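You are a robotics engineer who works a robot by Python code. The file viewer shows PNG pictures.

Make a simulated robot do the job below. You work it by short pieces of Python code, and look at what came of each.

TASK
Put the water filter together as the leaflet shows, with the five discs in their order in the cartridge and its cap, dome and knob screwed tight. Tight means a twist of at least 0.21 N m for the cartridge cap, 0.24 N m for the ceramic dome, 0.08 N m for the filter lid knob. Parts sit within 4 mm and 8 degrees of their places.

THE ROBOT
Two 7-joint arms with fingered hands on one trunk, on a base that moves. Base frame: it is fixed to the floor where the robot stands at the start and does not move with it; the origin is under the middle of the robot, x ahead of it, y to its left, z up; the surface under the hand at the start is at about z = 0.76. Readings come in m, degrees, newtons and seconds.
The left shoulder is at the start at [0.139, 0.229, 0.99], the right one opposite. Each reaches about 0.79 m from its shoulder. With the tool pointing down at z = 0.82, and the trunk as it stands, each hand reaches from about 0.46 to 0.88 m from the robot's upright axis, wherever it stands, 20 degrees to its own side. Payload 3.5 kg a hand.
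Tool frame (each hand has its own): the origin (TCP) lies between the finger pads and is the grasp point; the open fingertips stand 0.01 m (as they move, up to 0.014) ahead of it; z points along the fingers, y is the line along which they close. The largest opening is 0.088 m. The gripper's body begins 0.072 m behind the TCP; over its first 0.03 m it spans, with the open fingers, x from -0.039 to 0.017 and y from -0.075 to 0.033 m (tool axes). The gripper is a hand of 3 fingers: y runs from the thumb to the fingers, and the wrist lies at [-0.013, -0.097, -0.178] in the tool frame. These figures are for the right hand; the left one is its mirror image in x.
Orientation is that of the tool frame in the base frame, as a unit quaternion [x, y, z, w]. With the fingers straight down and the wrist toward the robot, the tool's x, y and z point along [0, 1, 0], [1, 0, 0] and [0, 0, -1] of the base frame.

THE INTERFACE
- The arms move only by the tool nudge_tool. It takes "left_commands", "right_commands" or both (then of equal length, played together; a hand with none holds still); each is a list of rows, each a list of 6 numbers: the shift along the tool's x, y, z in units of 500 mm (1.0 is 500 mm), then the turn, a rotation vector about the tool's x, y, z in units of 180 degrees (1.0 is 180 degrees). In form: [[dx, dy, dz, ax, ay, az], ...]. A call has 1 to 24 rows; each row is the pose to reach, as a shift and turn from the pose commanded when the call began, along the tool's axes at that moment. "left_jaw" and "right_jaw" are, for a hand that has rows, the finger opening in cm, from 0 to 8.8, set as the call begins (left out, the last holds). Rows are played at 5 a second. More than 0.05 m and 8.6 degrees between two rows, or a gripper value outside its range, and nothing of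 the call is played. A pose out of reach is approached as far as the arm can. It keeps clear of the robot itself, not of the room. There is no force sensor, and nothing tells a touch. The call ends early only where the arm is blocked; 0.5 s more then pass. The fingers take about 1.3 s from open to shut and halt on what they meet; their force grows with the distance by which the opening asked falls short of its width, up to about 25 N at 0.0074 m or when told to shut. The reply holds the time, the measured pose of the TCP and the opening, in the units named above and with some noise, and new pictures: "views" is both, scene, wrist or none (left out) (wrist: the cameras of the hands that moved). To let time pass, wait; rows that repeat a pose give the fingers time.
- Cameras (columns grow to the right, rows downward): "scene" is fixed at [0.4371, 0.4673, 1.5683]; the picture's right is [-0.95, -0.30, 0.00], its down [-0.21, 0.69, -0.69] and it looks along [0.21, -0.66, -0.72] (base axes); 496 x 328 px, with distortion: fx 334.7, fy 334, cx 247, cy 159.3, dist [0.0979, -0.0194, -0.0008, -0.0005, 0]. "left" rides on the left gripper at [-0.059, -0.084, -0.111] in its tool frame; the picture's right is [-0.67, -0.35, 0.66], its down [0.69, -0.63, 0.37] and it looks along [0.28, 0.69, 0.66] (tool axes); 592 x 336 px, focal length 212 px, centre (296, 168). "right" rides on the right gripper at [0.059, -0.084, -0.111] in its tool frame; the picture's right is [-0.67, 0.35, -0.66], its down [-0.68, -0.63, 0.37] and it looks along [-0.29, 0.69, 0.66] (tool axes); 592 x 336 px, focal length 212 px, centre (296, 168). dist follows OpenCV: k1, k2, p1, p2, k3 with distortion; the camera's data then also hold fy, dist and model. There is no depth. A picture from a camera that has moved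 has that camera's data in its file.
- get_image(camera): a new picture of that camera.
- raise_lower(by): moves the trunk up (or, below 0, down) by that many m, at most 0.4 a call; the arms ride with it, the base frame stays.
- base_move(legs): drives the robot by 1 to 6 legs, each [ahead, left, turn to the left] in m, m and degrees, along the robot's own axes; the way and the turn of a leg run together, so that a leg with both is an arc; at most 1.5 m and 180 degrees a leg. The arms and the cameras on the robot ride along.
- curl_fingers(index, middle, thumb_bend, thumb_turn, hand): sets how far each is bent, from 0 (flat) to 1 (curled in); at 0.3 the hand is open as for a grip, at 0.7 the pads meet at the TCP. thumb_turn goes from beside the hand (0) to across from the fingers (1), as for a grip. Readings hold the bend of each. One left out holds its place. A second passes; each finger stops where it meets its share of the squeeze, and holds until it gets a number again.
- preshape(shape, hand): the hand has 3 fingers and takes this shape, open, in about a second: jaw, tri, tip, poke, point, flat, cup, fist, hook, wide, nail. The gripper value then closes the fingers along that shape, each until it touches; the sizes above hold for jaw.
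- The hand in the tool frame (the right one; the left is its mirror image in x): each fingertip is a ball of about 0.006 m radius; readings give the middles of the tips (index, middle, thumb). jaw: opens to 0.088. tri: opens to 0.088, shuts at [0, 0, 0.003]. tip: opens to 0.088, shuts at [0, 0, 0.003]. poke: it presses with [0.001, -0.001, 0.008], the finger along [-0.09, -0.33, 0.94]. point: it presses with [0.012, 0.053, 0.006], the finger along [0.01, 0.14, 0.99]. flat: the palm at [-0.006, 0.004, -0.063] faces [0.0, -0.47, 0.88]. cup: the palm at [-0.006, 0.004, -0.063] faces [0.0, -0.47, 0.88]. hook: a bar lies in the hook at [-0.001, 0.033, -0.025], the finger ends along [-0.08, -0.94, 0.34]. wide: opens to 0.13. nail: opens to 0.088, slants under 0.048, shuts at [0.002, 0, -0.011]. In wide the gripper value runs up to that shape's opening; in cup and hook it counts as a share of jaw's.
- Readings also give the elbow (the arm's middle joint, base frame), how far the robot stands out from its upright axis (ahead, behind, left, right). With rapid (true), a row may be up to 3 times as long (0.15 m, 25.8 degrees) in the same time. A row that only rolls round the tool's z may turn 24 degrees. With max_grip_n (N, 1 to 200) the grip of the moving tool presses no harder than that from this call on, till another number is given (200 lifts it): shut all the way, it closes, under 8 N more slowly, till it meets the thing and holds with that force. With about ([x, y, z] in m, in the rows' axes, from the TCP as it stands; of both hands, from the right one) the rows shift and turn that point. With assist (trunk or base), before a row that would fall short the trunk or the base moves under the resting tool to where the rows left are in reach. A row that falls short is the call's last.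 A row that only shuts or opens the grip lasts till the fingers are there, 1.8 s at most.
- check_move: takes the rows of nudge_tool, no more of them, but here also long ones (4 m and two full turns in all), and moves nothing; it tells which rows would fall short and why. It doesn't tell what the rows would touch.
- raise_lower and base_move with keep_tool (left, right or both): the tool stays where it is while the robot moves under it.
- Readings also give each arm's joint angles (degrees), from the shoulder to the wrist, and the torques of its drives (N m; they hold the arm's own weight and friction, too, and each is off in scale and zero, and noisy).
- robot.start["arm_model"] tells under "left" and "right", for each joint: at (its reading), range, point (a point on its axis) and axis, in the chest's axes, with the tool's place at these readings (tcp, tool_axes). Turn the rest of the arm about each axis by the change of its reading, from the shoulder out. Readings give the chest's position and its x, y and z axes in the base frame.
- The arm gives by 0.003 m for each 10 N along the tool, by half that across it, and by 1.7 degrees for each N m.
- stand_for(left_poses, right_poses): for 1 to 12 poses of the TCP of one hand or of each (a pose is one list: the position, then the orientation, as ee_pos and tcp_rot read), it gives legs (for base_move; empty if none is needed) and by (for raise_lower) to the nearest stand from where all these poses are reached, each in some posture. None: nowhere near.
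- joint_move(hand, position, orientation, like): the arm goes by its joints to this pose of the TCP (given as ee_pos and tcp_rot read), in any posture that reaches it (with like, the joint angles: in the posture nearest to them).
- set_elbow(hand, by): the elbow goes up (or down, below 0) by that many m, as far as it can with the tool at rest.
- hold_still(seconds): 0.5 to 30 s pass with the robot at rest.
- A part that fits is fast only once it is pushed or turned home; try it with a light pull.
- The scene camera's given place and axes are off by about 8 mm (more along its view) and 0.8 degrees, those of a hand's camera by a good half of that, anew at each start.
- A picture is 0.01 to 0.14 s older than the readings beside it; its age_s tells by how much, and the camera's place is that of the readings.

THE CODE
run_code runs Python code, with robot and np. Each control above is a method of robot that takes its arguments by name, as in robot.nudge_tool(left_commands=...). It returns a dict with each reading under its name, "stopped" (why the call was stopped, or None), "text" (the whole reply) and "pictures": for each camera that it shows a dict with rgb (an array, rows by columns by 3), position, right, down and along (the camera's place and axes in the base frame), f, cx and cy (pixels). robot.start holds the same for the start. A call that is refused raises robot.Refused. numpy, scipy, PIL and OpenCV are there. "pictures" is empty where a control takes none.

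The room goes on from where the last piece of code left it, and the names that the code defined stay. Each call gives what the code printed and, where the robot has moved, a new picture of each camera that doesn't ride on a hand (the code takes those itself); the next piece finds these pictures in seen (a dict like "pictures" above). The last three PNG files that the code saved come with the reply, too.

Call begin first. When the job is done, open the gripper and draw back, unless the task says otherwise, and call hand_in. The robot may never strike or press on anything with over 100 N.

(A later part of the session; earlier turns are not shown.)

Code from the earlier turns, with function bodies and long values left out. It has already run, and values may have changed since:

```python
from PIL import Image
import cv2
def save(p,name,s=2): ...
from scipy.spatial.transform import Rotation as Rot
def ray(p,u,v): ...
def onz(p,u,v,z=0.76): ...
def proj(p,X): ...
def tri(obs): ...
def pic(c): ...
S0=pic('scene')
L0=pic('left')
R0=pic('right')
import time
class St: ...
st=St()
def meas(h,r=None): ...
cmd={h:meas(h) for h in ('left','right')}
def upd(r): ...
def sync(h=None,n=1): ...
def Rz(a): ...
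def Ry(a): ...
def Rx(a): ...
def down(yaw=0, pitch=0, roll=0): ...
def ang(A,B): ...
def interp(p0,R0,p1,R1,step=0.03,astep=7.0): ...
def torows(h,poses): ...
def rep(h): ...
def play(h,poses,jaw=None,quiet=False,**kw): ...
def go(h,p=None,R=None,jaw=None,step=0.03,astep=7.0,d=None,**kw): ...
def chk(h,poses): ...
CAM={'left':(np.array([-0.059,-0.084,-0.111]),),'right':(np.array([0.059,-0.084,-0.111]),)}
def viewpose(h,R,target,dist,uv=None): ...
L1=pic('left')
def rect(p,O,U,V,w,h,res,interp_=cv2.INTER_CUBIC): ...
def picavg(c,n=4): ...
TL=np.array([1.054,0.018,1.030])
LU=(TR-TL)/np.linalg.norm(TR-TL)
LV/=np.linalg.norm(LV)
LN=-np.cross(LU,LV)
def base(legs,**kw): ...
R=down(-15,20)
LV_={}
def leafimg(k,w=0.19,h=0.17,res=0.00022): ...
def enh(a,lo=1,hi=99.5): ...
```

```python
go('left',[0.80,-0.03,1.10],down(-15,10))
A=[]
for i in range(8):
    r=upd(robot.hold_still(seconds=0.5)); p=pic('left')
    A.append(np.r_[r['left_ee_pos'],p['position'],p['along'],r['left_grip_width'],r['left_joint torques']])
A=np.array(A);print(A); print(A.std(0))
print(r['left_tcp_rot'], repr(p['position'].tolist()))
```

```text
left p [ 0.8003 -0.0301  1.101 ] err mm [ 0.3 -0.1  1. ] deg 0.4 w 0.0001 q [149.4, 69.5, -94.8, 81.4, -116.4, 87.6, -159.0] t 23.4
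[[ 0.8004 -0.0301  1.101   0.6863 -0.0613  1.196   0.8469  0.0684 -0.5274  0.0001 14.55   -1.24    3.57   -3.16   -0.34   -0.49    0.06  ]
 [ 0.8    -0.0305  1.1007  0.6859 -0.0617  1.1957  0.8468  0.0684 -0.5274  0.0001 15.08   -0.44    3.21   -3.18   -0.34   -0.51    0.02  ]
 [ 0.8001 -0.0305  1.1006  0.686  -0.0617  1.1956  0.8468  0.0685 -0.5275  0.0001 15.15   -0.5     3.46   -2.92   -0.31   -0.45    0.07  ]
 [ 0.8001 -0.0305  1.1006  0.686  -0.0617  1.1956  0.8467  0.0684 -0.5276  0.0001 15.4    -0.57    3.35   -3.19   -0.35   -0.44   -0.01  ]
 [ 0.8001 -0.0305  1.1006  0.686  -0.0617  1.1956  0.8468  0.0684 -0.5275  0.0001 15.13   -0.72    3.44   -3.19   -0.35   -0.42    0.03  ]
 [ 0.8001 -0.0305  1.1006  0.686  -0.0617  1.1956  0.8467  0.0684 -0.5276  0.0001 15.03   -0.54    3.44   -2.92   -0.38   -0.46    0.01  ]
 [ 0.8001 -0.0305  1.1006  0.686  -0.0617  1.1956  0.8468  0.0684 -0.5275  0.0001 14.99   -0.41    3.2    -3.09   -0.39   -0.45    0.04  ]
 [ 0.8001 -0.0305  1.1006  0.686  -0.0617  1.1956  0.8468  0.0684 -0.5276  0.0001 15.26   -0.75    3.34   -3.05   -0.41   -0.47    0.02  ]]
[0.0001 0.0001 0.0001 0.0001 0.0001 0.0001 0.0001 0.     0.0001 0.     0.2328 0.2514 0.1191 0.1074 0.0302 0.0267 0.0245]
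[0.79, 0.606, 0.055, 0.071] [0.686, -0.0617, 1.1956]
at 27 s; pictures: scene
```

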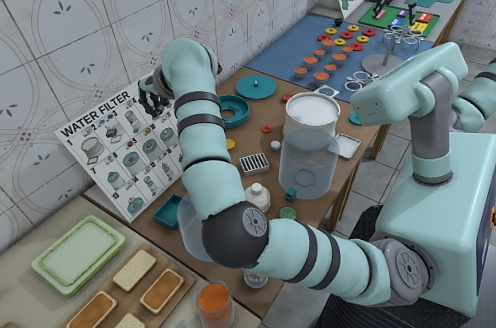

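```python
AM=robot.start['arm_model']
def chest(r=None):
    r=r or st.r
    return np.array(r['chest position']),np.array(r['chest axes']).T
def fk(h,q,ch=None,full=False):
    m=AM[h]; R=np.eye(3); t=np.zeros(3); pts=[];axs=[]
    for i in range(7):
        a=np.array(m['axis'][i]);a=a/np.linalg.norm(a);p=np.array(m['point'][i])
        pts.append(R@p+t);axs.append(R@a)
        Ri=Rot.from_rotvec(a*np.radians(q[i]-m['at'][i])).as_matrix()
        t=R@(p-Ri@p)+t; R=R@Ri
    c,C=ch or chest()
    P=C@(R@np.array(m['tcp'])+t)+c; RR=C@R@np.array(m['tool_axes']).T
    if full: return P,RR,np.array(pts)@C.T+c,np.array(axs)@C.T
    return P,RR
def ik(h,p,R,q0,ch=None,it=60):
    q=np.array(q0,float); rg=np.array(AM[h]['range'])
    for k in range(it):
        P,RR,pts,axs=fk(h,q,ch,True)
        e=np.r_[p-P,0.2*Rot.from_matrix(R@RR.T).as_rotvec()]
        if np.linalg.norm(e)<2e-4: break
        J=np.vstack([np.cross(axs,P-pts).T,0.2*axs.T])
        w=np.ones(7)
        for _ in range(3):
            Jw=J*w; dq=np.degrees(w*(Jw.T@np.linalg.solve(Jw@Jw.T+1e-4*np.eye(6),e)))
            bad=((q<=rg[:,0]+1e-6)&(dq<0))|((q>=rg[:,1]-1e-6)&(dq>0))
            if not bad.any(): break
            w[bad]=0
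        dq*=min(1,15/np.abs(dq).max()); q=np.clip(q+dq,rg[:,0],rg[:,1])
    return q,np.linalg.norm(e)
for h in ('left','right'):
    P,RR=fk(h,st.r[h+'_joint angles']); print(P-meas(h)[0],ang(RR,meas(h)[1]))
DB=[dict(L0,h='left'),dict(R0,h='right'),dict(L1,h='left')]+[dict(v,h='left') for v in LV_.values()]
def snap(h,n=3,wait=True):
    if wait: upd(robot.hold_still(seconds=0.5))
    p=picavg(h,n); p['h']=h; p['id']=len(DB); DB.append(p); return p
rng=np.random.default_rng(0)
def postures(h,p,R,n=30,ch=None):
    rg=np.array(AM[h]['range']); out=[]
    for i in range(n):
        q,e=ik(h,np.array(p,float),R,rng.uniform(rg[:,0],rg[:,1]),ch)
        if e<1e-3:
            m=np.min(np.minimum(q-rg[:,0],rg[:,1]-q)); out.append((m,q,fk(h,q,ch,True)[2][3]))
    out.sort(key=lambda x:-x[0]); return out
for m,q,e in postures('right',[0.55,-0.45,1.05],down(-17)): print(round(m),q.round(),e)
```

```text
[-0.0039  0.002   0.0032] 0.2204727699353031
[-0.0037  0.0025  0.0022] 0.29958473197299074
15 [ -49.  132.  111.   95.  125. -109.   78.] [ 0.2268 -0.548   1.0937]
9 [  98.   70.  -18.  104.  139. -155.  109.] [ 0.3132 -0.5589  1.0107]
8 [   0.  136.   48.   96.  -93.   82. -164.] [ 0.1845 -0.5112  1.1641]
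6 [  9. 141.  34.  96. 139. -75.  58.] [ 0.1757 -0.4916  1.1845]
1 [169.  -7. 117. 105.  54.  91.  92.] [ 0.3605 -0.1659  1.1825]
1 [ 15. 146.  24.  97. 144. -68.  52.] [ 0.1697 -0.4692  1.2028]
0 [170.  -6. 118. 105. -74. -89. -34.] [ 0.3569 -0.1665  1.1864]
0 [ 170.   88. -119.  105.  127.  -88.   71.] [ 0.1957 -0.539   1.1577]
0 [ 102.   76.  -26.  104. -155.  139.  172.] [ 0.2906 -0.5663  1.0319]
0 [  99.   72.  -21.  104. -164.  147.  165.] [ 0.3034 -0.5626  1.0197]
0 [127.  -7.  64. 105.  36. 164.  49.] [ 0.4598 -0.2263  1.0292]
0 [ 118.   86.  -52.  105. -130.  117. -172.] [ 0.2479 -0.5682  1.0791]
0 [  97.   67.  -14.  104.  145. -164.  117.] [ 0.3229 -0.5545  1.0023]
0 [127.  -7.  64. 105.  36. 164.  49.] [ 0.4598 -0.2263  1.0292]
0 [ 118.   86.  -52.  105. -130.  117. -172.] [ 0.2479 -0.5682  1.0792]
at 27 s; pictures: none, as the robot has not moved
```

```python
views=[((0.78,-0.10,0.78),-17,0,0.38),((0.62,-0.03,0.78),-30,-10,0.38),((0.52,0.03,0.78),-50,-10,0.36),((0.56,-0.15,0.78),-70,0,0.40),((0.70,-0.25,0.78),-55,0,0.38)]
for t,y,pi,d in views:
    R=down(y,pi);p=viewpose('left',R,t,d); print(p,chk('left',[(p,R)]).split('\n')[0][:200])
```

```text
[0.7302 0.0229 1.0081] every row is in reach
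[0.6345 0.0806 1.0191] left hand would fall short: row 1 (row 1: joint 1, 7 at its end (1 is at the shoulder); short by 0.009 m and 1.0 degrees; another posture of the arm reaches the last pose; with assist the robot looks 
[0.5732 0.1232 1.0001] left hand would fall short: row 1 (row 1: joint 7 at its end (1 is at the shoulder); short by 0.15 m and 21.0 degrees; another posture of the arm reaches the last pose; with assist the robot looks for
[ 0.6273 -0.0271  1.0259] left hand would fall short: row 1 (row 1: joint 7 at its end (1 is at the shoulder); short by 0.107 m and 32.0 degrees; another posture of the arm reaches the last pose; with assist the robot looks fo
[ 0.7364 -0.1224  1.0081] left hand would fall short: row 1 (row 1: joint 7 at its end (1 is at the shoulder); short by 0.058 m and 16.0 degrees; another posture of the arm reaches the last pose; with assist the robot looks fo
at 27 s; pictures: scene
```

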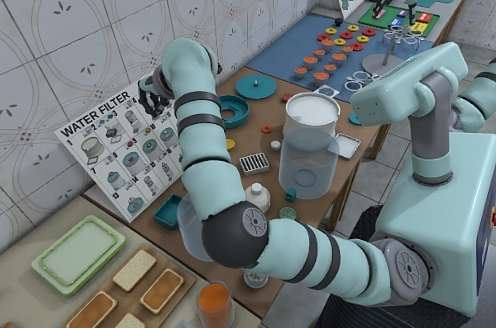

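```python
def trunk(by,**kw):
    r=upd(robot.raise_lower(by=by,**kw)); print(r['stopped'],r['chest position'],r['chest axes'],r['trunk travel left (down, up)']); sync(n=2); rep('left');rep('right')
trunk(0.2)
def yawmap(h,p,pitch=0,yaws=range(-180,180,20),n=16,ch=None):
    for y in yaws:
        o=postures(h,p,down(y,pitch),n,ch)
        s=''
        for sg in (1,-1):
            oo=[x for x in o if x[1][5]*sg>0]
            s+=('  %3d %s'%(oo[0][0],oo[0][1].round().astype(int)) if oo else '  ---').ljust(48)
        print(y,s)
yawmap('left',[0.62,-0.1,0.95])
```

```text
None [0.097, -0.0306, 1.191] [[0.9507, -0.2949, -0.0964], [0.2964, 0.9551, 0.0008], [0.0918, -0.0294, 0.9953]] [-0.269, 0.186]
left p [ 0.801  -0.0301  1.3001] err mm [ 0.  -0.   0.1] deg 0.0 w 0.0001 q [122.9, 52.8, -93.7, 57.6, -108.6, 76.1, -166.0] t 31.5
right p [ 0.3328 -0.539   1.3309] err mm [0.  0.  0.1] deg 0.0 w 0.0879 q [35.8, 131.1, -3.5, 96.5, 152.2, -89.9, 39.9] t 31.5
-180    31 [ 93  20 -97  33 -89 128   0]                 0 [  98   18 -117   33 -163 -122  -97]      
-160    44 [ 89  30 -85  47 -84 111  32]                 0 [  69   13  -18   46  143 -164  -32]      
-140    58 [ 77  35 -62  60 -98 103  61]                23 [  72   32  -51   60  140 -111  -48]      
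-120    65 [ 73  42 -62  73 -94  85  90]                26 [ 75  43 -65  73 137 -82 -42]             
code10:30: RuntimeWarning: divide by zero encountered in scalar divide
  dq*=min(1,15/np.abs(dq).max()); q=np.clip(q+dq,rg[:,0],rg[:,1])
-100    51 [ 83  51 -82  85 -78  55 121]                52 [ 59  39 -41  84 111 -87 -14]             
-80    28 [  55   41  -40   94 -132   81  144]         50 [ 51  34 -30  94  92 -92  11]             
-60    12 [ 119   43 -135  101 -123    9 -112]         42 [ 51  37 -36 101  78 -88  37]             
-40    24 [ 113   47 -123  106 -137   36 -101]         38 [ 54  39 -43 105  69 -93  67]             
-20    11 [ 37 -12  -3 105 124 121 145]                38 [  46   22  -30  105   58 -120   84]      
0     3 [  87   43  -86  104 -161   99 -107]         35 [ 102   42 -104  104   82  -84  136]      
20    20 [ 120   27 -126   96 -119   72  -68]         16 [ 104   35 -105   97   96  -96  155]      
40     0 [ 48 -11 -13  86  68 164 172]                 3 [  47  -19   -4   86    8 -146  117]      
60   ---                                               3 [ 126    8 -143   76  148  -78  161]      
80    35 [ 106   18 -111   64 -116  118  -63]         13 [ 102   20 -104   64  141 -126 -158]      
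100    32 [ 105   14 -114   50 -108  126  -59]          6 [  91   16  -82   50  153 -158 -123]      
120    17 [  96   12  -97   37 -131  146  -61]          0 [ 109    4 -146   36 -161 -124 -151]      
140    17 [ 101    7 -129   24  -86  140  -50]          7 [ 102    5 -139   24 -150 -138 -126]      
160    19 [  97   11 -114   22  -92  141  -32]          0 [  93    0  125    2  -26 -164  -92]
at 31 s; pictures: scene
```

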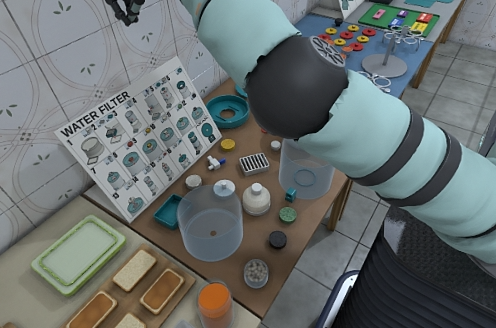

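```python
import warnings; warnings.filterwarnings('ignore')
def quat(R): return Rot.from_matrix(R).as_quat().tolist()
def jmove(h,p,R,like=None):
    kw={} if like is None else dict(like=[float(x) for x in like])
    r=upd(robot.joint_move(hand=h,position=[float(x) for x in p],orientation=quat(R),**kw))
    cmd[h]=(np.array(p,float),R)
    if r['stopped']: print('STOPPED',r['stopped']); cmd[h]=meas(h)
    rep(h)
GL=np.array([70,45,-50,90,80,-90,40.]); MIR=np.array([1,1,-1,1,-1,-1,-1]); GR=GL*MIR
p=np.array([0.66,0.05,1.18]);R=down(-50)
q,e=ik('left',p,R,GL);print(q,e)
jmove('left',p,R,q)
p=np.array([0.50,-0.48,1.18]);R=down(16)
q,e=ik('right',p,R,GR);print(q,e)
jmove('right',p,R,q)
print(st.r['text'])
```

```text
[ 73.2498  71.6249 -33.8934 100.5111 118.612  -97.7678  42.5238] 3.294576392598293e-05
left p [0.6606 0.0507 1.1803] err mm [0.6 0.7 0.3] deg 0.3 w 0.0001 q [72.6, 72.6, -34.5, 101.3, 118.5, -95.8, 41.6] t 35.5
[ 154.1945   86.3849 -146.9012  108.6737  -88.0234   39.9044 -172.    ] 0.05953936295362477
right p [ 0.5006 -0.479   1.1793] err mm [ 0.6  1.  -0.7] deg 0.2 w 0.0879 q [63.6, 73.5, -22.0, 95.1, 122.0, -102.7, 33.1] t 37.4
time_s: 37.4
left_ee_pos: [0.6603, 0.0505, 1.1793]
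left_tcp_rot: [0.94, 0.34, 0.0, 0.002]
left_grip_width: 0.0001
left_shape: jaw
left_bend: [0.72, 0.72, 0.76, 1.0]
left_fingertips: [[-0.0059, -0.0026, 0.0019], [0.0102, -0.0005, 0.0013], [0.0024, 0.0018, -0.0003]]
left_joint angles: [73.0, 73.0, -34.4, 101.7, 118.9, -96.1, 41.9]
left_joint torques: [14.68, 7.49, 3.76, -0.7, -0.12, 0.34, -0.02]
left_elbow: [0.4677, 0.3528, 1.2261]
right_ee_pos: [0.5006, -0.479, 1.1793]
right_tcp_rot: [0.602, 0.799, 0.001, 0.001]
right_grip_width: 0.0879
right_shape: jaw
right_bend: [0.3, 0.3, 0.3, 0.97]
right_fingertips: [[0.0052, 0.0482, 0.0014], [-0.0095, 0.0502, 0.0036], [-0.0002, -0.0503, 0.0011]]
right_joint angles: [63.6, 73.5, -22.0, 95.1, 122.0, -102.7, 33.1]
right_joint torques: [11.01, 7.41, 5.81, 0.19, 0.02, 0.3, -0.02]
right_elbow: [0.1668, -0.5617, 1.2059]
trunk travel left (down, up): [-0.269, 0.186]
robot x, y, heading: [0.095, -0.0288, -17.0]
stands out: [0.583, 0.263, 0.547, 0.56]
chest position: [0.097, -0.0297, 1.194]
chest axes: [[0.9508, -0.2949, -0.0943], [0.2963, 0.9551, 0.0003], [0.09, -0.0283, 0.9955]]
at 37 s; pictures: scene
```

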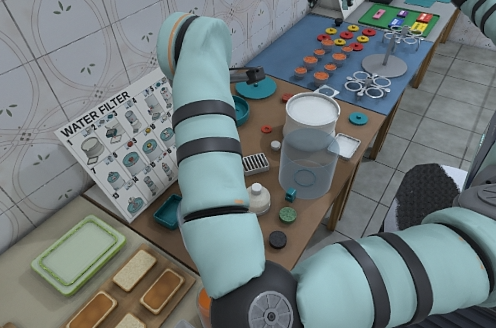

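```python
GR=GL.copy()
def safe(h,p,R=None,**kw):
    R=cmd[h][1] if R is None else R
    t=chk(h,[(p,R)])
    if not t.startswith('every row'):
        print('NOT REACH',np.array(p),t.split('\n')[0][:260]); return False
    return go(h,p,R,**kw)
views=[((0.78,-0.10,0.78),-17,0,0.38),((0.62,-0.03,0.78),-30,-10,0.38),((0.52,0.03,0.78),-50,-10,0.37),((0.56,-0.15,0.78),-80,-5,0.40),((0.70,-0.25,0.78),-55,0,0.38),((0.70,-0.10,0.78),-110,-10,0.38)]
ims=[]
for t,y,pi,d in views:
    R=down(y,pi);p=viewpose('left',R,t,d)
    if safe('left',p,R): ims.append(snap('left'))
def sheet(ps,name,s=1.5,cols=2):
    t=[cv2.resize(p['rgb'],None,fx=s,fy=s,interpolation=cv2.INTER_CUBIC) for p in ps]
    for a,p in zip(t,ps): cv2.putText(a,str(p.get('id','')),(5,20),0,0.7,(255,255,0),2)
    while len(t)%cols: t.append(np.zeros_like(t[0]))
    Image.fromarray(np.vstack([np.hstack(t[i:i+cols]) for i in range(0,len(t),cols)])).save(name)
sheet(ims,'a.png')
```

```text
left p [0.729  0.0241 1.0078] err mm [-1.2  1.2 -0.3] deg 0.2 w 0.0001 q [63.9, 59.1, -48.4, 97.0, 78.6, -87.3, 75.1] t 39.5
left p [0.6342 0.0822 1.0184] err mm [-0.3  1.6 -0.7] deg 0.2 w 0.0001 q [58.3, 75.5, -44.8, 114.4, 98.2, -88.5, 65.4] t 41.6
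left p [0.5715 0.1269 1.0086] err mm [-0.8  0.8 -1. ] deg 0.3 w 0.0001 q [42.8, 90.5, -34.2, 126.0, 106.1, -73.5, 37.2] t 44.0
left p [ 0.65   -0.0621  1.032 ] err mm [-1.4  0.1 -1. ] deg 0.3 w 0.0001 q [69.2, 50.9, -44.2, 91.4, 112.7, -89.6, 12.8] t 46.4
left p [ 0.7372 -0.1227  1.0081] err mm [ 0.8 -0.3  0. ] deg 0.4 w 0.0001 q [74.2, 38.2, -47.8, 71.2, 90.6, -77.2, 26.2] t 48.6
NOT REACH [ 0.8114 -0.0951  1.0191] left hand would fall short: row 1 (row 1: the arm is stretched; short by 0.037 m and 25.0 degrees; no clear posture reaches the last pose from here; it does with the base 0.1 m ahead and 0.0 to the left and the trunk moved by -0.15; with assist the robot looks
at 49 s; pictures: scene, a.png
```

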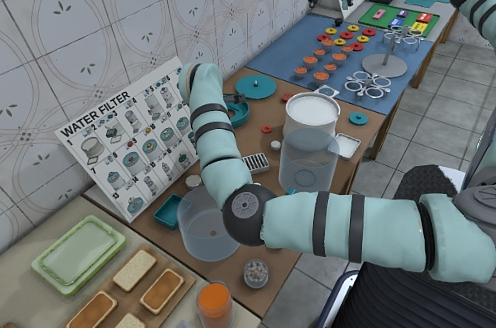

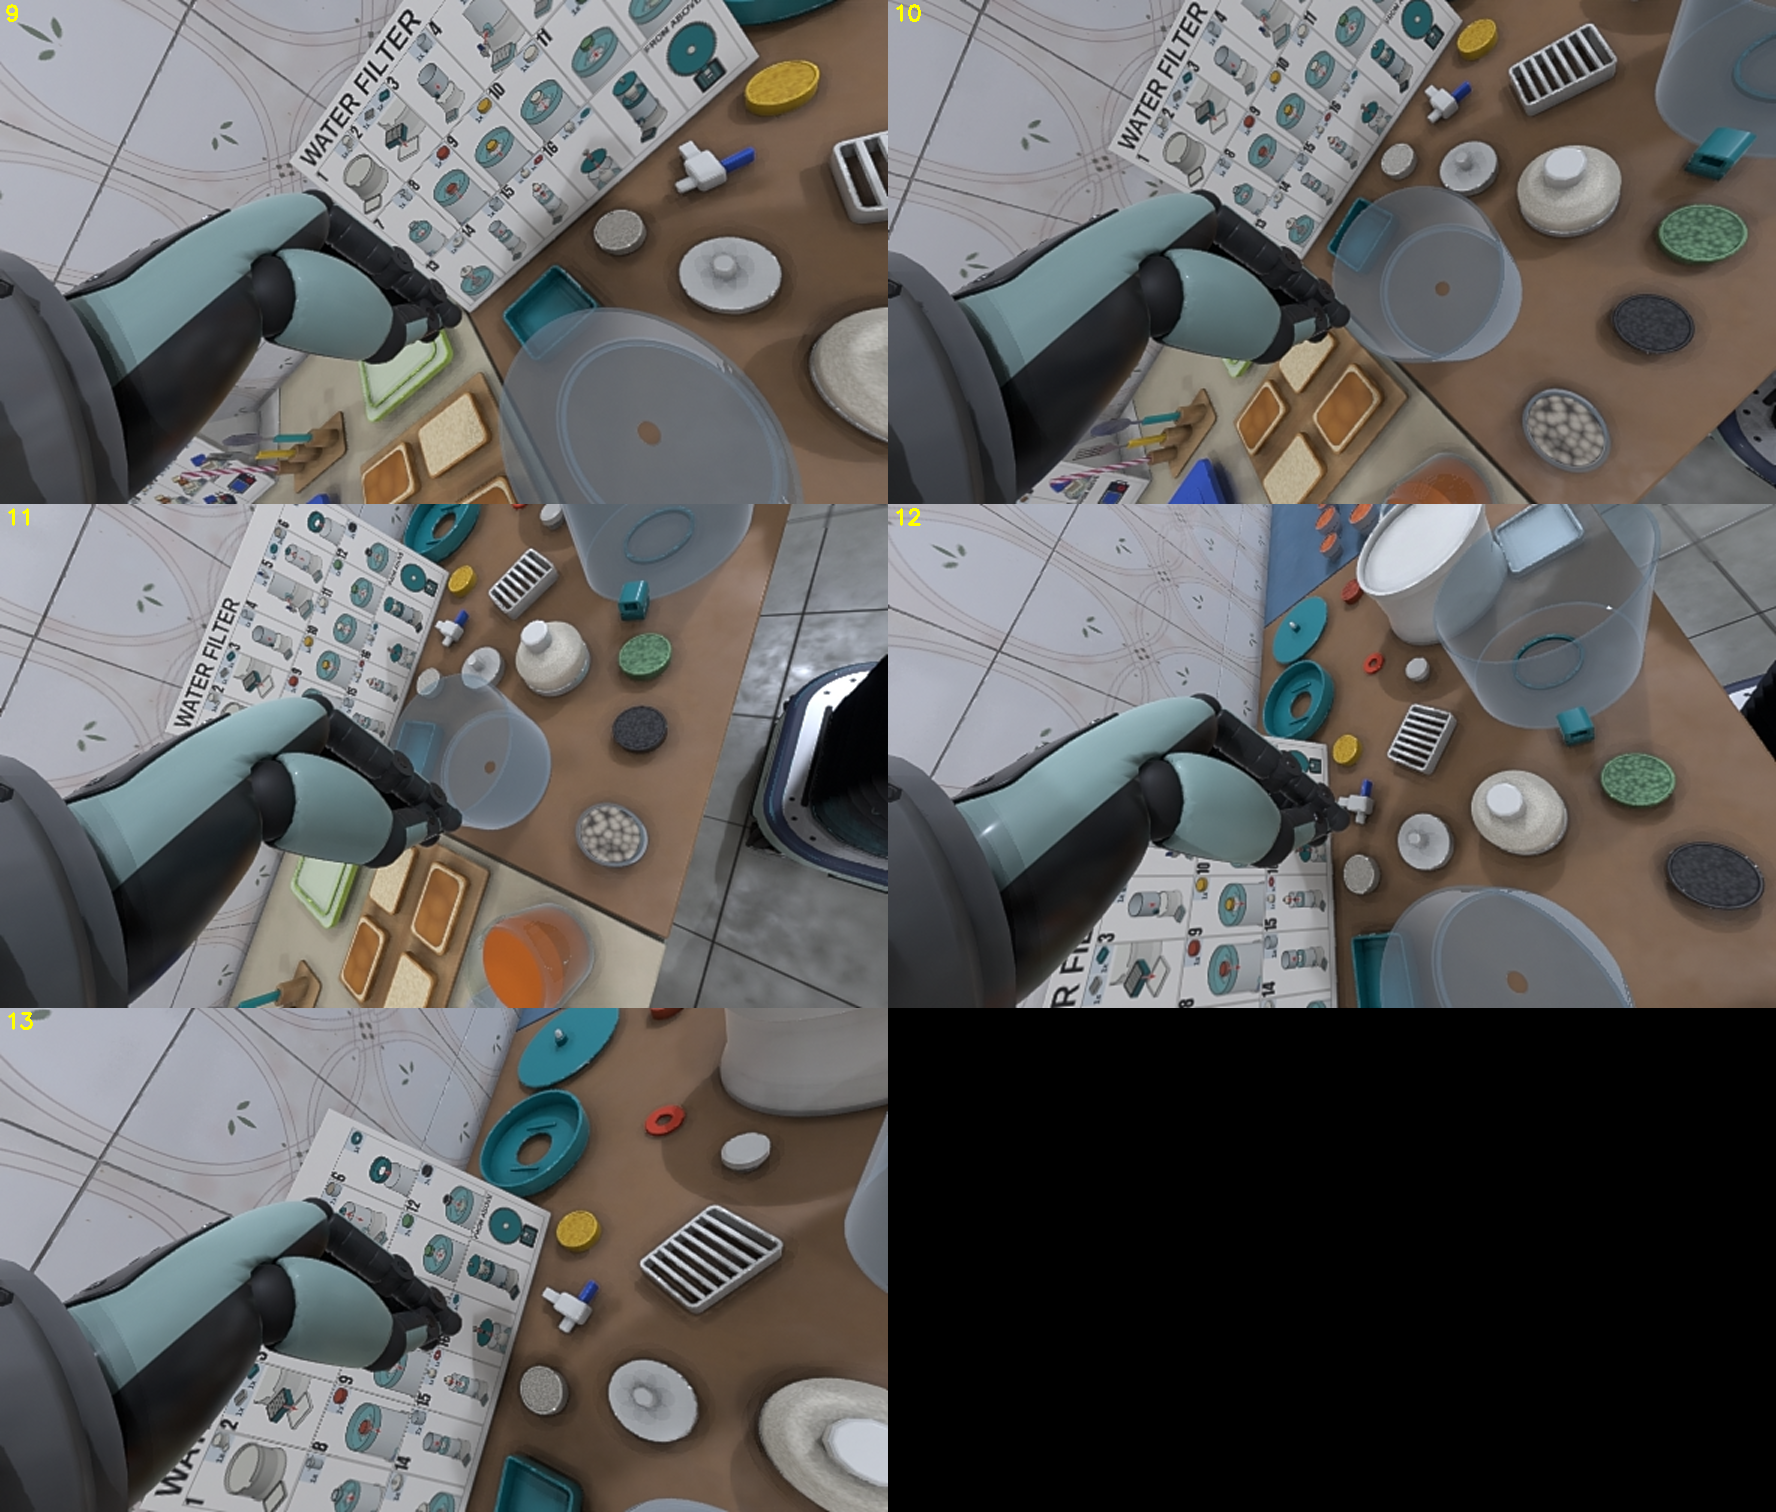

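```python
safe('left',[0.66,0.12,1.15],down(-50))
go('right',jaw=0)
views=[((0.50,-0.42,0.80),0,-10,0.42),((0.52,-0.55,0.78),-20,-10,0.40),((0.72,-0.52,0.78),-17,0,0.38),((0.75,-0.35,0.78),10,5,0.40),((0.62,-0.25,0.78),30,0,0.42),((0.42,-0.42,0.78),50,-20,0.42),((0.55,-0.45,0.78),70,-10,0.42)]
ims=[]
for t,y,pi,d in views:
    R=down(y,pi);p=viewpose('right',R,t,d)
    if safe('right',p,R): ims.append(snap('right'))
sheet(ims,'a.png')
```

```text
left p [0.6598 0.1214 1.1502] err mm [-0.2  1.4  0.2] deg 0.3 w 0.0001 q [61.4, 84.5, -30.0, 103.7, 122.7, -87.6, 28.9] t 51.6
right p [ 0.4995 -0.4807  1.1795] err mm [-0.5 -0.7 -0.5] deg 0.0 w 0.0 q [64.6, 73.9, -22.2, 94.9, 123.0, -103.4, 33.5] t 56.0
right p [ 0.4438 -0.5277  1.0754] err mm [ 0.6 -0.6  0.1] deg 0.3 w 0.0 q [45.2, 83.1, -21.5, 104.0, 114.2, -95.0, 42.0] t 57.5
right p [ 0.435  -0.6327  1.0351] err mm [-1.1 -1.7 -1.2] deg 0.3 w 0.0 q [39.6, 83.7, -22.1, 89.7, 105.6, -88.3, 42.9] t 59.4
right p [ 0.609  -0.5931  1.0048] err mm [ 1.2 -0.2 -1. ] deg 0.3 w 0.0 q [60.3, 55.8, -31.2, 65.7, 81.5, -79.8, 36.2] t 61.5
right p [ 0.655  -0.4735  1.0128] err mm [ 0.7 -0.2 -1.5] deg 0.2 w 0.0 q [62.4, 47.2, -30.4, 68.9, 87.9, -76.3, 15.6] t 63.5
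right p [ 0.5841 -0.395   1.0412] err mm [ 0.4 -0.4 -0.1] deg 0.4 w 0.0 q [60.8, 53.2, -31.5, 88.9, 104.6, -89.4, 16.9] t 65.1
right p [ 0.4968 -0.4952  1.0625] err mm [-0.  -0.2  1.5] deg 0.2 w 0.0 q [66.6, 65.2, -36.4, 82.5, 132.1, -118.1, 2.5] t 67.1
NOT REACH [ 0.6312 -0.54    1.0553] right hand would fall short: row 1 (row 1: the arm is stretched; short by 0.038 m and 6.0 degrees; no clear posture reaches the last pose from here; it does with the base 0.1 m ahead and 0.0 to the left; it does with the tool turned by [-10.0, -28.0, 5.0] degr
at 68 s; pictures: scene, a.png
```

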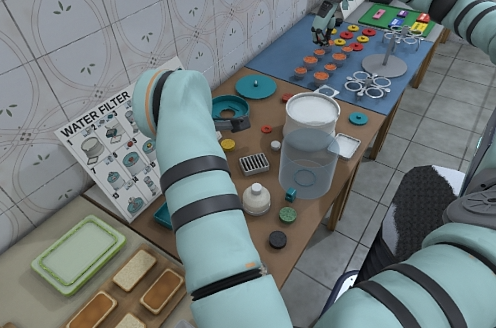

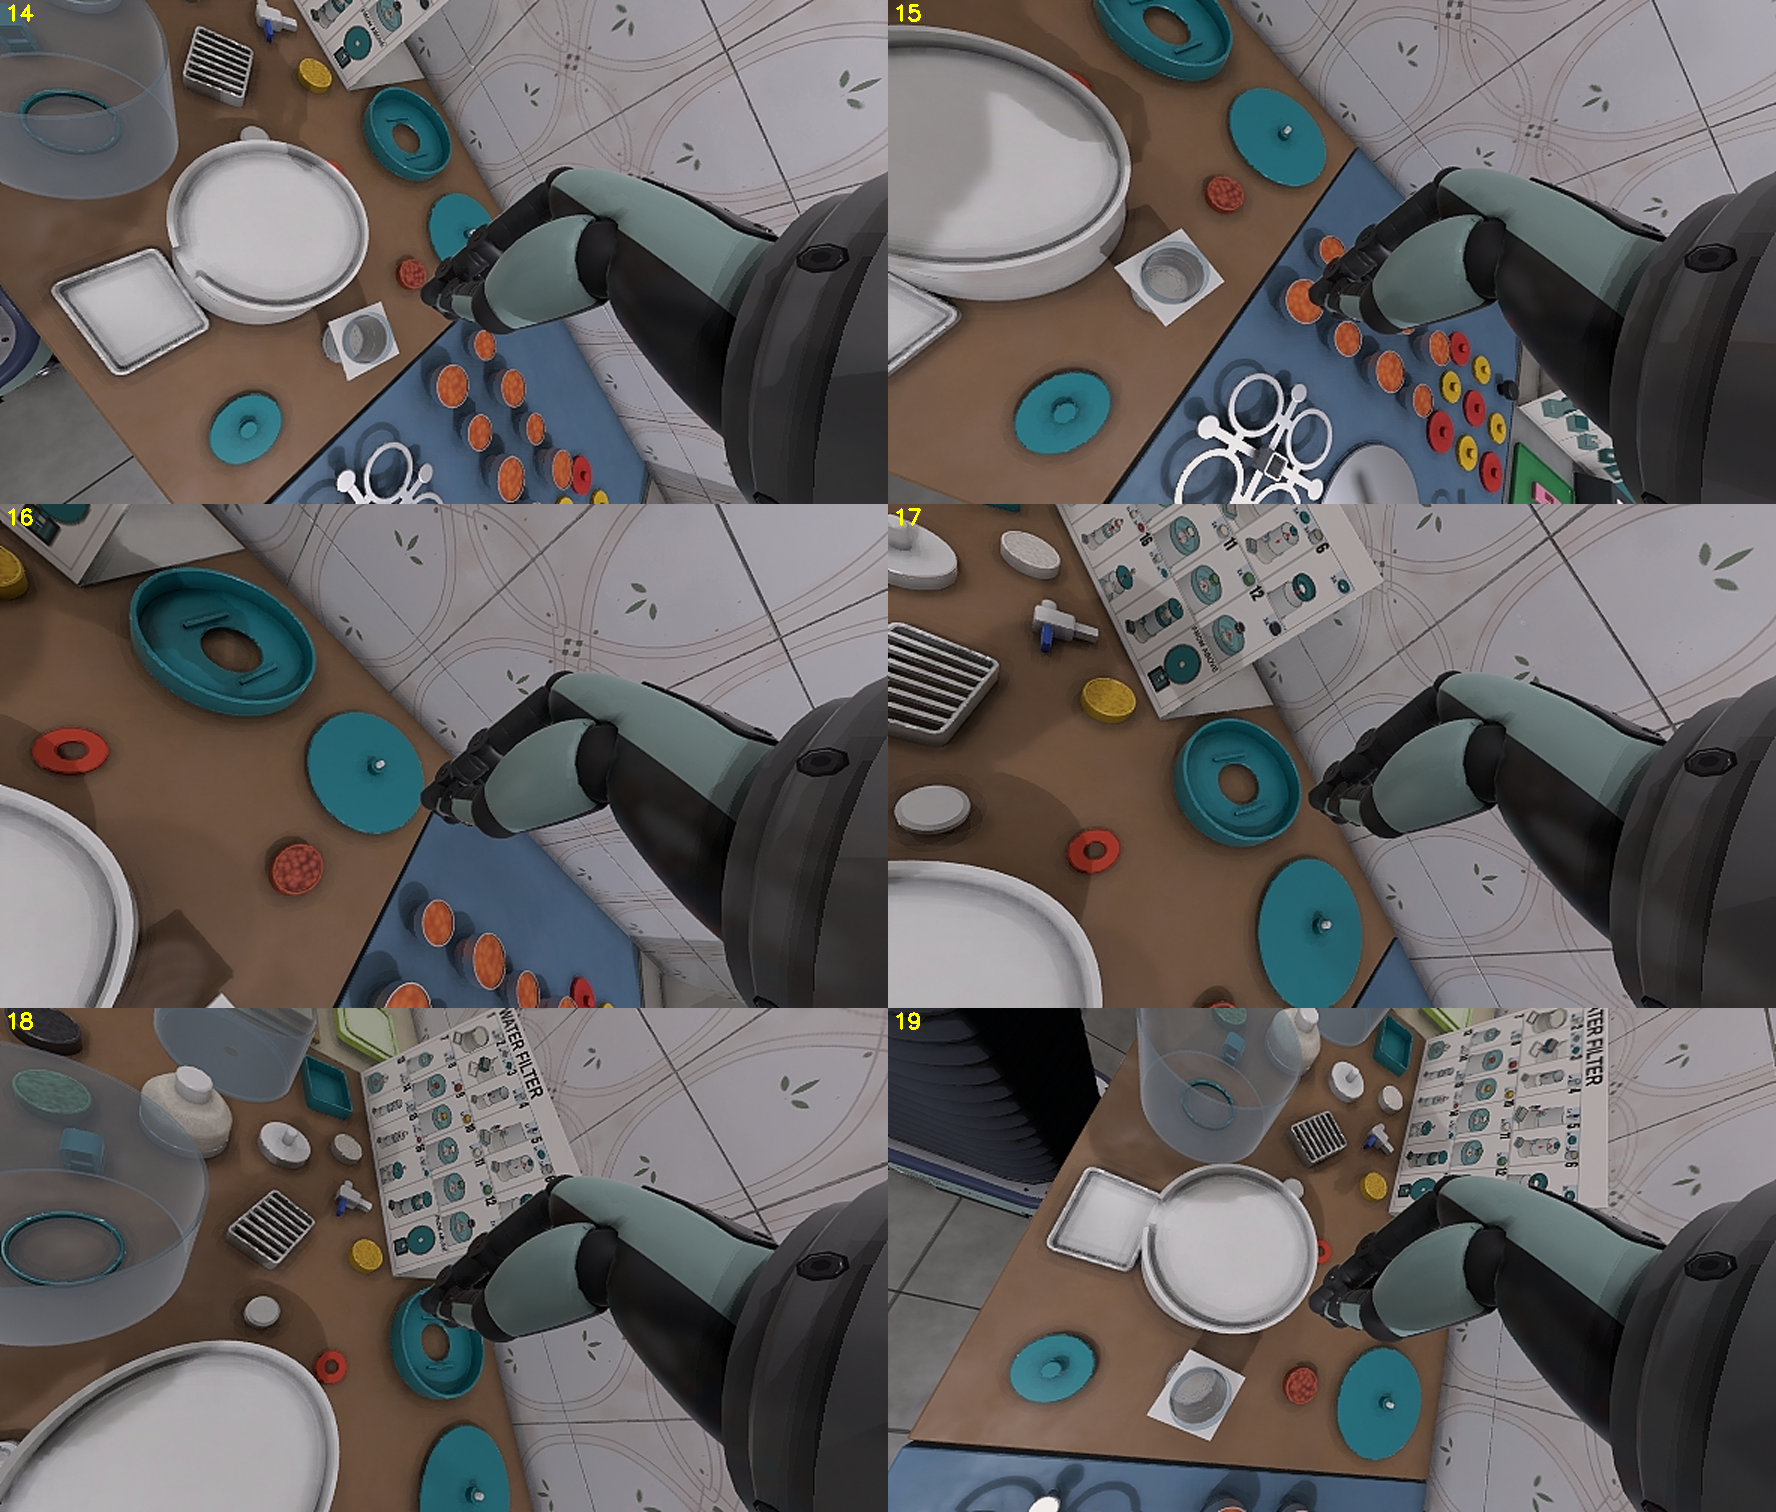

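```python
from scipy.optimize import least_squares
import itertools
def handmask(h):
    m=np.full((336,592),255,np.uint8)
    poly=np.array([(0,155),(45,180),(120,140),(210,118),(260,150),(320,195),(345,290),(320,305),(175,245),(105,336),(0,336)])
    if h=='right': poly=np.c_[592-poly[:,0],poly[:,1]-12]
    cv2.fillPoly(m,[poly.astype(np.int32)],0); return m
SC=dict(picavg('scene',4),h='scene'); S0['h']='scene'
sift=cv2.SIFT_create(contrastThreshold=0.02)
def feats(p):
    g=cv2.cvtColor(p['rgb'],cv2.COLOR_RGB2GRAY); g=cv2.resize(g,None,fx=2,fy=2,interpolation=cv2.INTER_CUBIC)
    m=None if p['h']=='scene' else cv2.resize(handmask(p['h']),None,fx=2,fy=2)
    k,d=sift.detectAndCompute(g,m)
    return (np.array([x.pt for x in k])+0.5)/2-0.5-0.125,d
VS=DB+[S0]
F=[feats(p) for p in VS]
def rays(p,uv):
    uv=np.asarray(uv,float).reshape(-1,2)
    if p.get('dist') is not None:
        K=np.array([[p['f'],0,p['cx']],[0,p.get('fy',p['f']),p['cy']],[0,0,1]])
        xy=cv2.undistortPoints(uv[:,None,:],K,np.array(p['dist']))[:,0]
    else: xy=(uv-[p['cx'],p['cy']])/p['f']
    d=np.c_[xy,np.ones(len(xy))]; d/=np.linalg.norm(d,axis=1)[:,None]
    return d@np.stack([p['right'],p['down'],p['along']])
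bf=cv2.BFMatcher(); M=[]
for i,j in itertools.combinations(range(len(VS)),2):
    mm=[a for a,b in bf.knnMatch(F[i][1],F[j][1],k=2) if a.distance<0.75*b.distance]
    if len(mm)<5: continue
    ua=F[i][0][[m.queryIdx for m in mm]];ub=F[j][0][[m.trainIdx for m in mm]]
    da,db=rays(VS[i],ua),rays(VS[j],ub); b=VS[j]['position']-VS[i]['position']
    n=np.cross(da,db); nn=np.linalg.norm(n,axis=1); gap=np.abs(n@b)/nn
    ta=(np.cross(b,db)*n).sum(1)/nn**2; tb=(np.cross(b,da)*n).sum(1)/nn**2
    ok=(gap<0.008+0.02*ta)&(ta>0.15)&(tb>0.15)&(ta<1.3)&(tb<1.3)&(nn>0.1)
    for k in np.where(ok)[0]: M.append((i,j,*ua[k],*ub[k],*(VS[i]['position']+da[k]*ta[k])))
M=np.array(M); print(len(M))
X=M[:,6:9]; XT=X@Rz(-17)
import matplotlib
```

```text
19543
Traceback (most recent call last):
  File "code16", line 38, in <module>
    import matplotlib
ModuleNotFoundError: No module named 'matplotlib'
at 68 s; pictures: none, as the robot has not moved
```

```python
CI={'left':0,'right':1,'scene':2}
def camM(p): return np.stack([p['right'],p['down'],p['along']],1)
def ortho(A):
    u,s,vt=np.linalg.svd(A); return u@vt
def applycal(p,c):
    q=dict(p); A=ortho(camM(p))
    q['position']=np.array(p['position'])+A@c[:3]
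    A=A@Rot.from_rotvec(c[3:6]).as_matrix()
    q['right'],q['down'],q['along']=A.T
    q['cx']=p['cx']-0.5;q['cy']=p['cy']-0.5
    if len(c)>6:
        q['f']=p['f']*(1+c[6])
        if 'fy' in p:q['fy']=p['fy']*(1+c[6])
    return q
I=M[:,0].astype(int);J=M[:,1].astype(int)
def epi(views,sel=None):
    da=np.zeros((len(M),3));db=np.zeros((len(M),3))
    for k,p in enumerate(views):
        a=I==k
        if a.any(): da[a]=rays(p,M[a,2:4])
        a=J==k
        if a.any(): db[a]=rays(p,M[a,4:6])
    O=np.array([p['position'] for p in views]); b=O[J]-O[I]
    n=np.cross(da,db); nn=np.linalg.norm(n,axis=1); gap=(n*b).sum(1)/nn
    ta=(np.cross(b,db)*n).sum(1)/nn**2; tb=(np.cross(b,da)*n).sum(1)/nn**2
    return gap/np.sqrt(ta**2+tb**2)*212
def res(x):
    c=x.reshape(3,7)
    return np.r_[epi([applycal(p,c[CI[p['h']]]) for p in VS]),(c/[0.01,0.01,0.01,0.02,0.02,0.02,0.003]).ravel()]
print(np.median(np.abs(res(np.zeros(21)))))
s=least_squares(res,np.zeros(21),loss='cauchy',f_scale=0.4,x_scale=0.01)
print(np.median(np.abs(s.fun)));c=s.x.reshape(3,7);print(np.c_[c[:,:3]*1000,np.degrees(c[:,3:6]),c[:,6]])
e=np.abs(s.fun[:len(M)])
print([ (k,int(((I==k)|(J==k)).sum()),round(float(np.median(e[(I==k)|(J==k)])),2)) for k in range(len(VS))])
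c0=c.copy()
```

```text
0.7916020258921996
0.22211087316663874
[[ 6.8334 -3.6814  0.6425 -0.0117 -0.1789 -0.5995  0.0034]
 [-4.3458  7.5106  0.4353 -0.0995 -0.0151  0.5731 -0.0003]
 [-1.9756  9.148  -1.1331  0.0381 -0.4085  1.1753  0.0183]]
[(0, 2641, 0.16), (1, 1517, 0.18), (2, 3444, 0.23), (3, 2379, 0.36), (4, 2105, 0.5), (5, 2897, 0.26), (6, 2126, 0.22), (7, 1819, 0.25), (8, 2450, 0.18), (9, 2758, 0.18), (10, 3063, 0.2), (11, 2593, 0.17), (12, 927, 0.62), (13, 1588, 0.24), (14, 531, 0.35), (15, 129, 0.42), (16, 221, 0.39), (17, 1495, 0.22), (18, 1713, 0.2), (19, 704, 0.25), (20, 1986, 0.12)]
at 68 s; pictures: none, as the robot has not moved
```

```python
keep=np.abs(s.fun[:len(M)])<1.5
# thin out: at most 60 per pair
idx=[]
for i,j in set(zip(I,J)):
    a=np.where((I==i)&(J==j)&keep)[0]; idx+=list(rng.permutation(a)[:80])
M_all=M.copy(); M=M[np.array(idx)];I=M[:,0].astype(int);J=M[:,1].astype(int);print(len(M))
NV=len(VS)
def pert(p,d):
    q=dict(p);q['position']=p['position']+d[:3]; A=Rot.from_rotvec(d[3:]).as_matrix()@camM(p); q['right'],q['down'],q['along']=A.T; return q
def res2(x):
    c=x[:21].reshape(3,7);d=x[21:].reshape(NV,6)
    e=epi([pert(applycal(p,c[CI[p['h']]]),d[k]) for k,p in enumerate(VS)])/0.3
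    e=np.sign(e)*np.sqrt(np.log1p(e*e))
    return np.r_[e,(c/[0.006,0.006,0.006,0.01,0.01,0.01,0.0002]).ravel(),(d/[0.0005,0.0005,0.0005,0.001,0.001,0.001]).ravel()]
t=time.time()
s2=least_squares(res2,np.r_[(c0*[1,1,1,1,1,1,0]).ravel(),np.zeros(NV*6)],x_scale=0.01,max_nfev=15)
c=s2.x[:21].reshape(3,7);d=s2.x[21:].reshape(NV,6);print(time.time()-t,np.c_[c[:,:3]*1000,np.degrees(c[:,3:6]),c[:,6]])
print(np.round(np.c_[np.arange(NV),d[:,:3]*1000,np.degrees(d[:,3:])],2))
print(np.median(np.abs(s2.fun[:len(M)]))*0.3)
```

```text
9870
24.14908003807068 [[ 5.9611 -2.846   1.4466 -0.0739 -0.0524 -0.5624  0.    ]
 [-4.2791  6.8917 -0.667  -0.1201 -0.0457  0.4401 -0.    ]
 [-5.996   2.0027 13.3019 -0.3599 -0.1477  0.9052  0.    ]]
[[ 0.   -0.29 -0.04  0.45 -0.05 -0.05  0.04]
 [ 1.    0.15  0.05 -0.05 -0.   -0.01 -0.01]
 [ 2.    0.79  0.03 -0.04 -0.06  0.04  0.04]
 [ 3.   -0.53  0.05 -0.34  0.1  -0.   -0.1 ]
 [ 4.    1.26  0.42  0.31  0.02 -0.05  0.01]
 [ 5.   -0.08 -0.12 -0.57 -0.06  0.07  0.06]
 [ 6.   -0.12 -0.2  -0.11  0.02 -0.01  0.01]
 [ 7.   -0.03 -0.07  0.07 -0.03  0.01 -0.04]
 [ 8.   -0.06  0.08 -0.56  0.05 -0.03  0.  ]
 [ 9.   -0.12  0.36  0.14  0.01 -0.01  0.06]
 [10.    0.48 -0.36  0.13  0.   -0.03 -0.09]
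 [11.   -0.27  0.17 -0.02  0.03  0.02 -0.03]
 [12.    0.24 -0.14  0.7   0.01 -0.05 -0.01]
 [13.   -0.98 -0.12  0.16 -0.05  0.08  0.04]
 [14.   -0.09 -0.63  0.13 -0.06 -0.02 -0.07]
 [15.    0.23 -0.09  0.21 -0.   -0.03 -0.  ]
 [16.   -0.26  0.38  0.17  0.02 -0.    0.04]
 [17.    0.01 -0.05 -0.4   0.04  0.01 -0.02]
 [18.   -0.47 -0.27  0.18 -0.    0.04  0.04]
 [19.    0.07  0.6  -0.49 -0.04 -0.01  0.04]
 [20.    0.06 -0.04 -0.08  0.01 -0.01 -0.01]]
0.09618708859927003
at 68 s; pictures: none, as the robot has not moved
```

```python
CAL={k:np.r_[c[v,:6]] for k,v in CI.items()}
def cal(p):
    if p.get('cal'): return p
    q=applycal(p,CAL[p['h']]); q['cal']=True; return q
for h in ('left','right'): print(h,CAM[h][1]@CAL[h][:3]*1000)
VC=[pert(cal(p),d[k]) for k,p in enumerate(VS)]
def crop(p,cx,cy,w,h,s,pts=None,lines=None):
    x0=cx-w/2;y0=cy-h/2
    A=np.array([[s,0,-x0*s],[0,s,-y0*s]])
    im=cv2.warpAffine(p['rgb'],A,(int(w*s),int(h*s)),flags=cv2.INTER_CUBIC)
    def T(X): return ((proj(p,X)-[x0,y0])*s*16).astype(np.int32)
    cols=[(255,0,0),(0,255,0),(255,255,0),(0,255,255),(255,0,255),(255,128,0)]
    for i,L in enumerate(lines or []): cv2.polylines(im,[T(L)],False,cols[i%6],1,cv2.LINE_AA,4)
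    if pts is not None:
        for u in T(pts): cv2.circle(im,tuple(map(int,u)),32,(255,0,0),-1,cv2.LINE_AA,4)
    return im
def circ(c,r,n=(0,0,1),N=60):
    n=np.array(n,float);n/=np.linalg.norm(n);a=np.cross(n,[1,0.01,0.02]);a/=np.linalg.norm(a);b=np.cross(n,a)
    t=np.linspace(0,2*np.pi,N)[:,None]; return np.array(c)+r*(np.cos(t)*a+np.sin(t)*b)
out=[]
for h,P in (('left',DB[0]),('right',DB[1])):
    p,R=meas(h,robot.start); tips=np.array(robot.start[h+'_fingertips'])@R.T+p
    row=[]
    for q in (P,cal(P)):
        q=dict(q); q['rgb']=(255*(q['rgb']/255.)**0.55).astype(np.uint8)
        Ls=[circ(t,0.006,t-q['position']) for t in tips]
        for t in (tips[0],tips[2]):
            u=proj(cal(P),t)[0]; row.append(crop(q,u[0],u[1],50,50,8,lines=Ls))
    out.append(np.hstack(row))
Image.fromarray(np.vstack(out)).save('a.png')
```

```text
left [-5.5313  0.7     3.8274]
right [-1.6631 -6.2894  4.8913]
at 68 s; pictures: a.png
```

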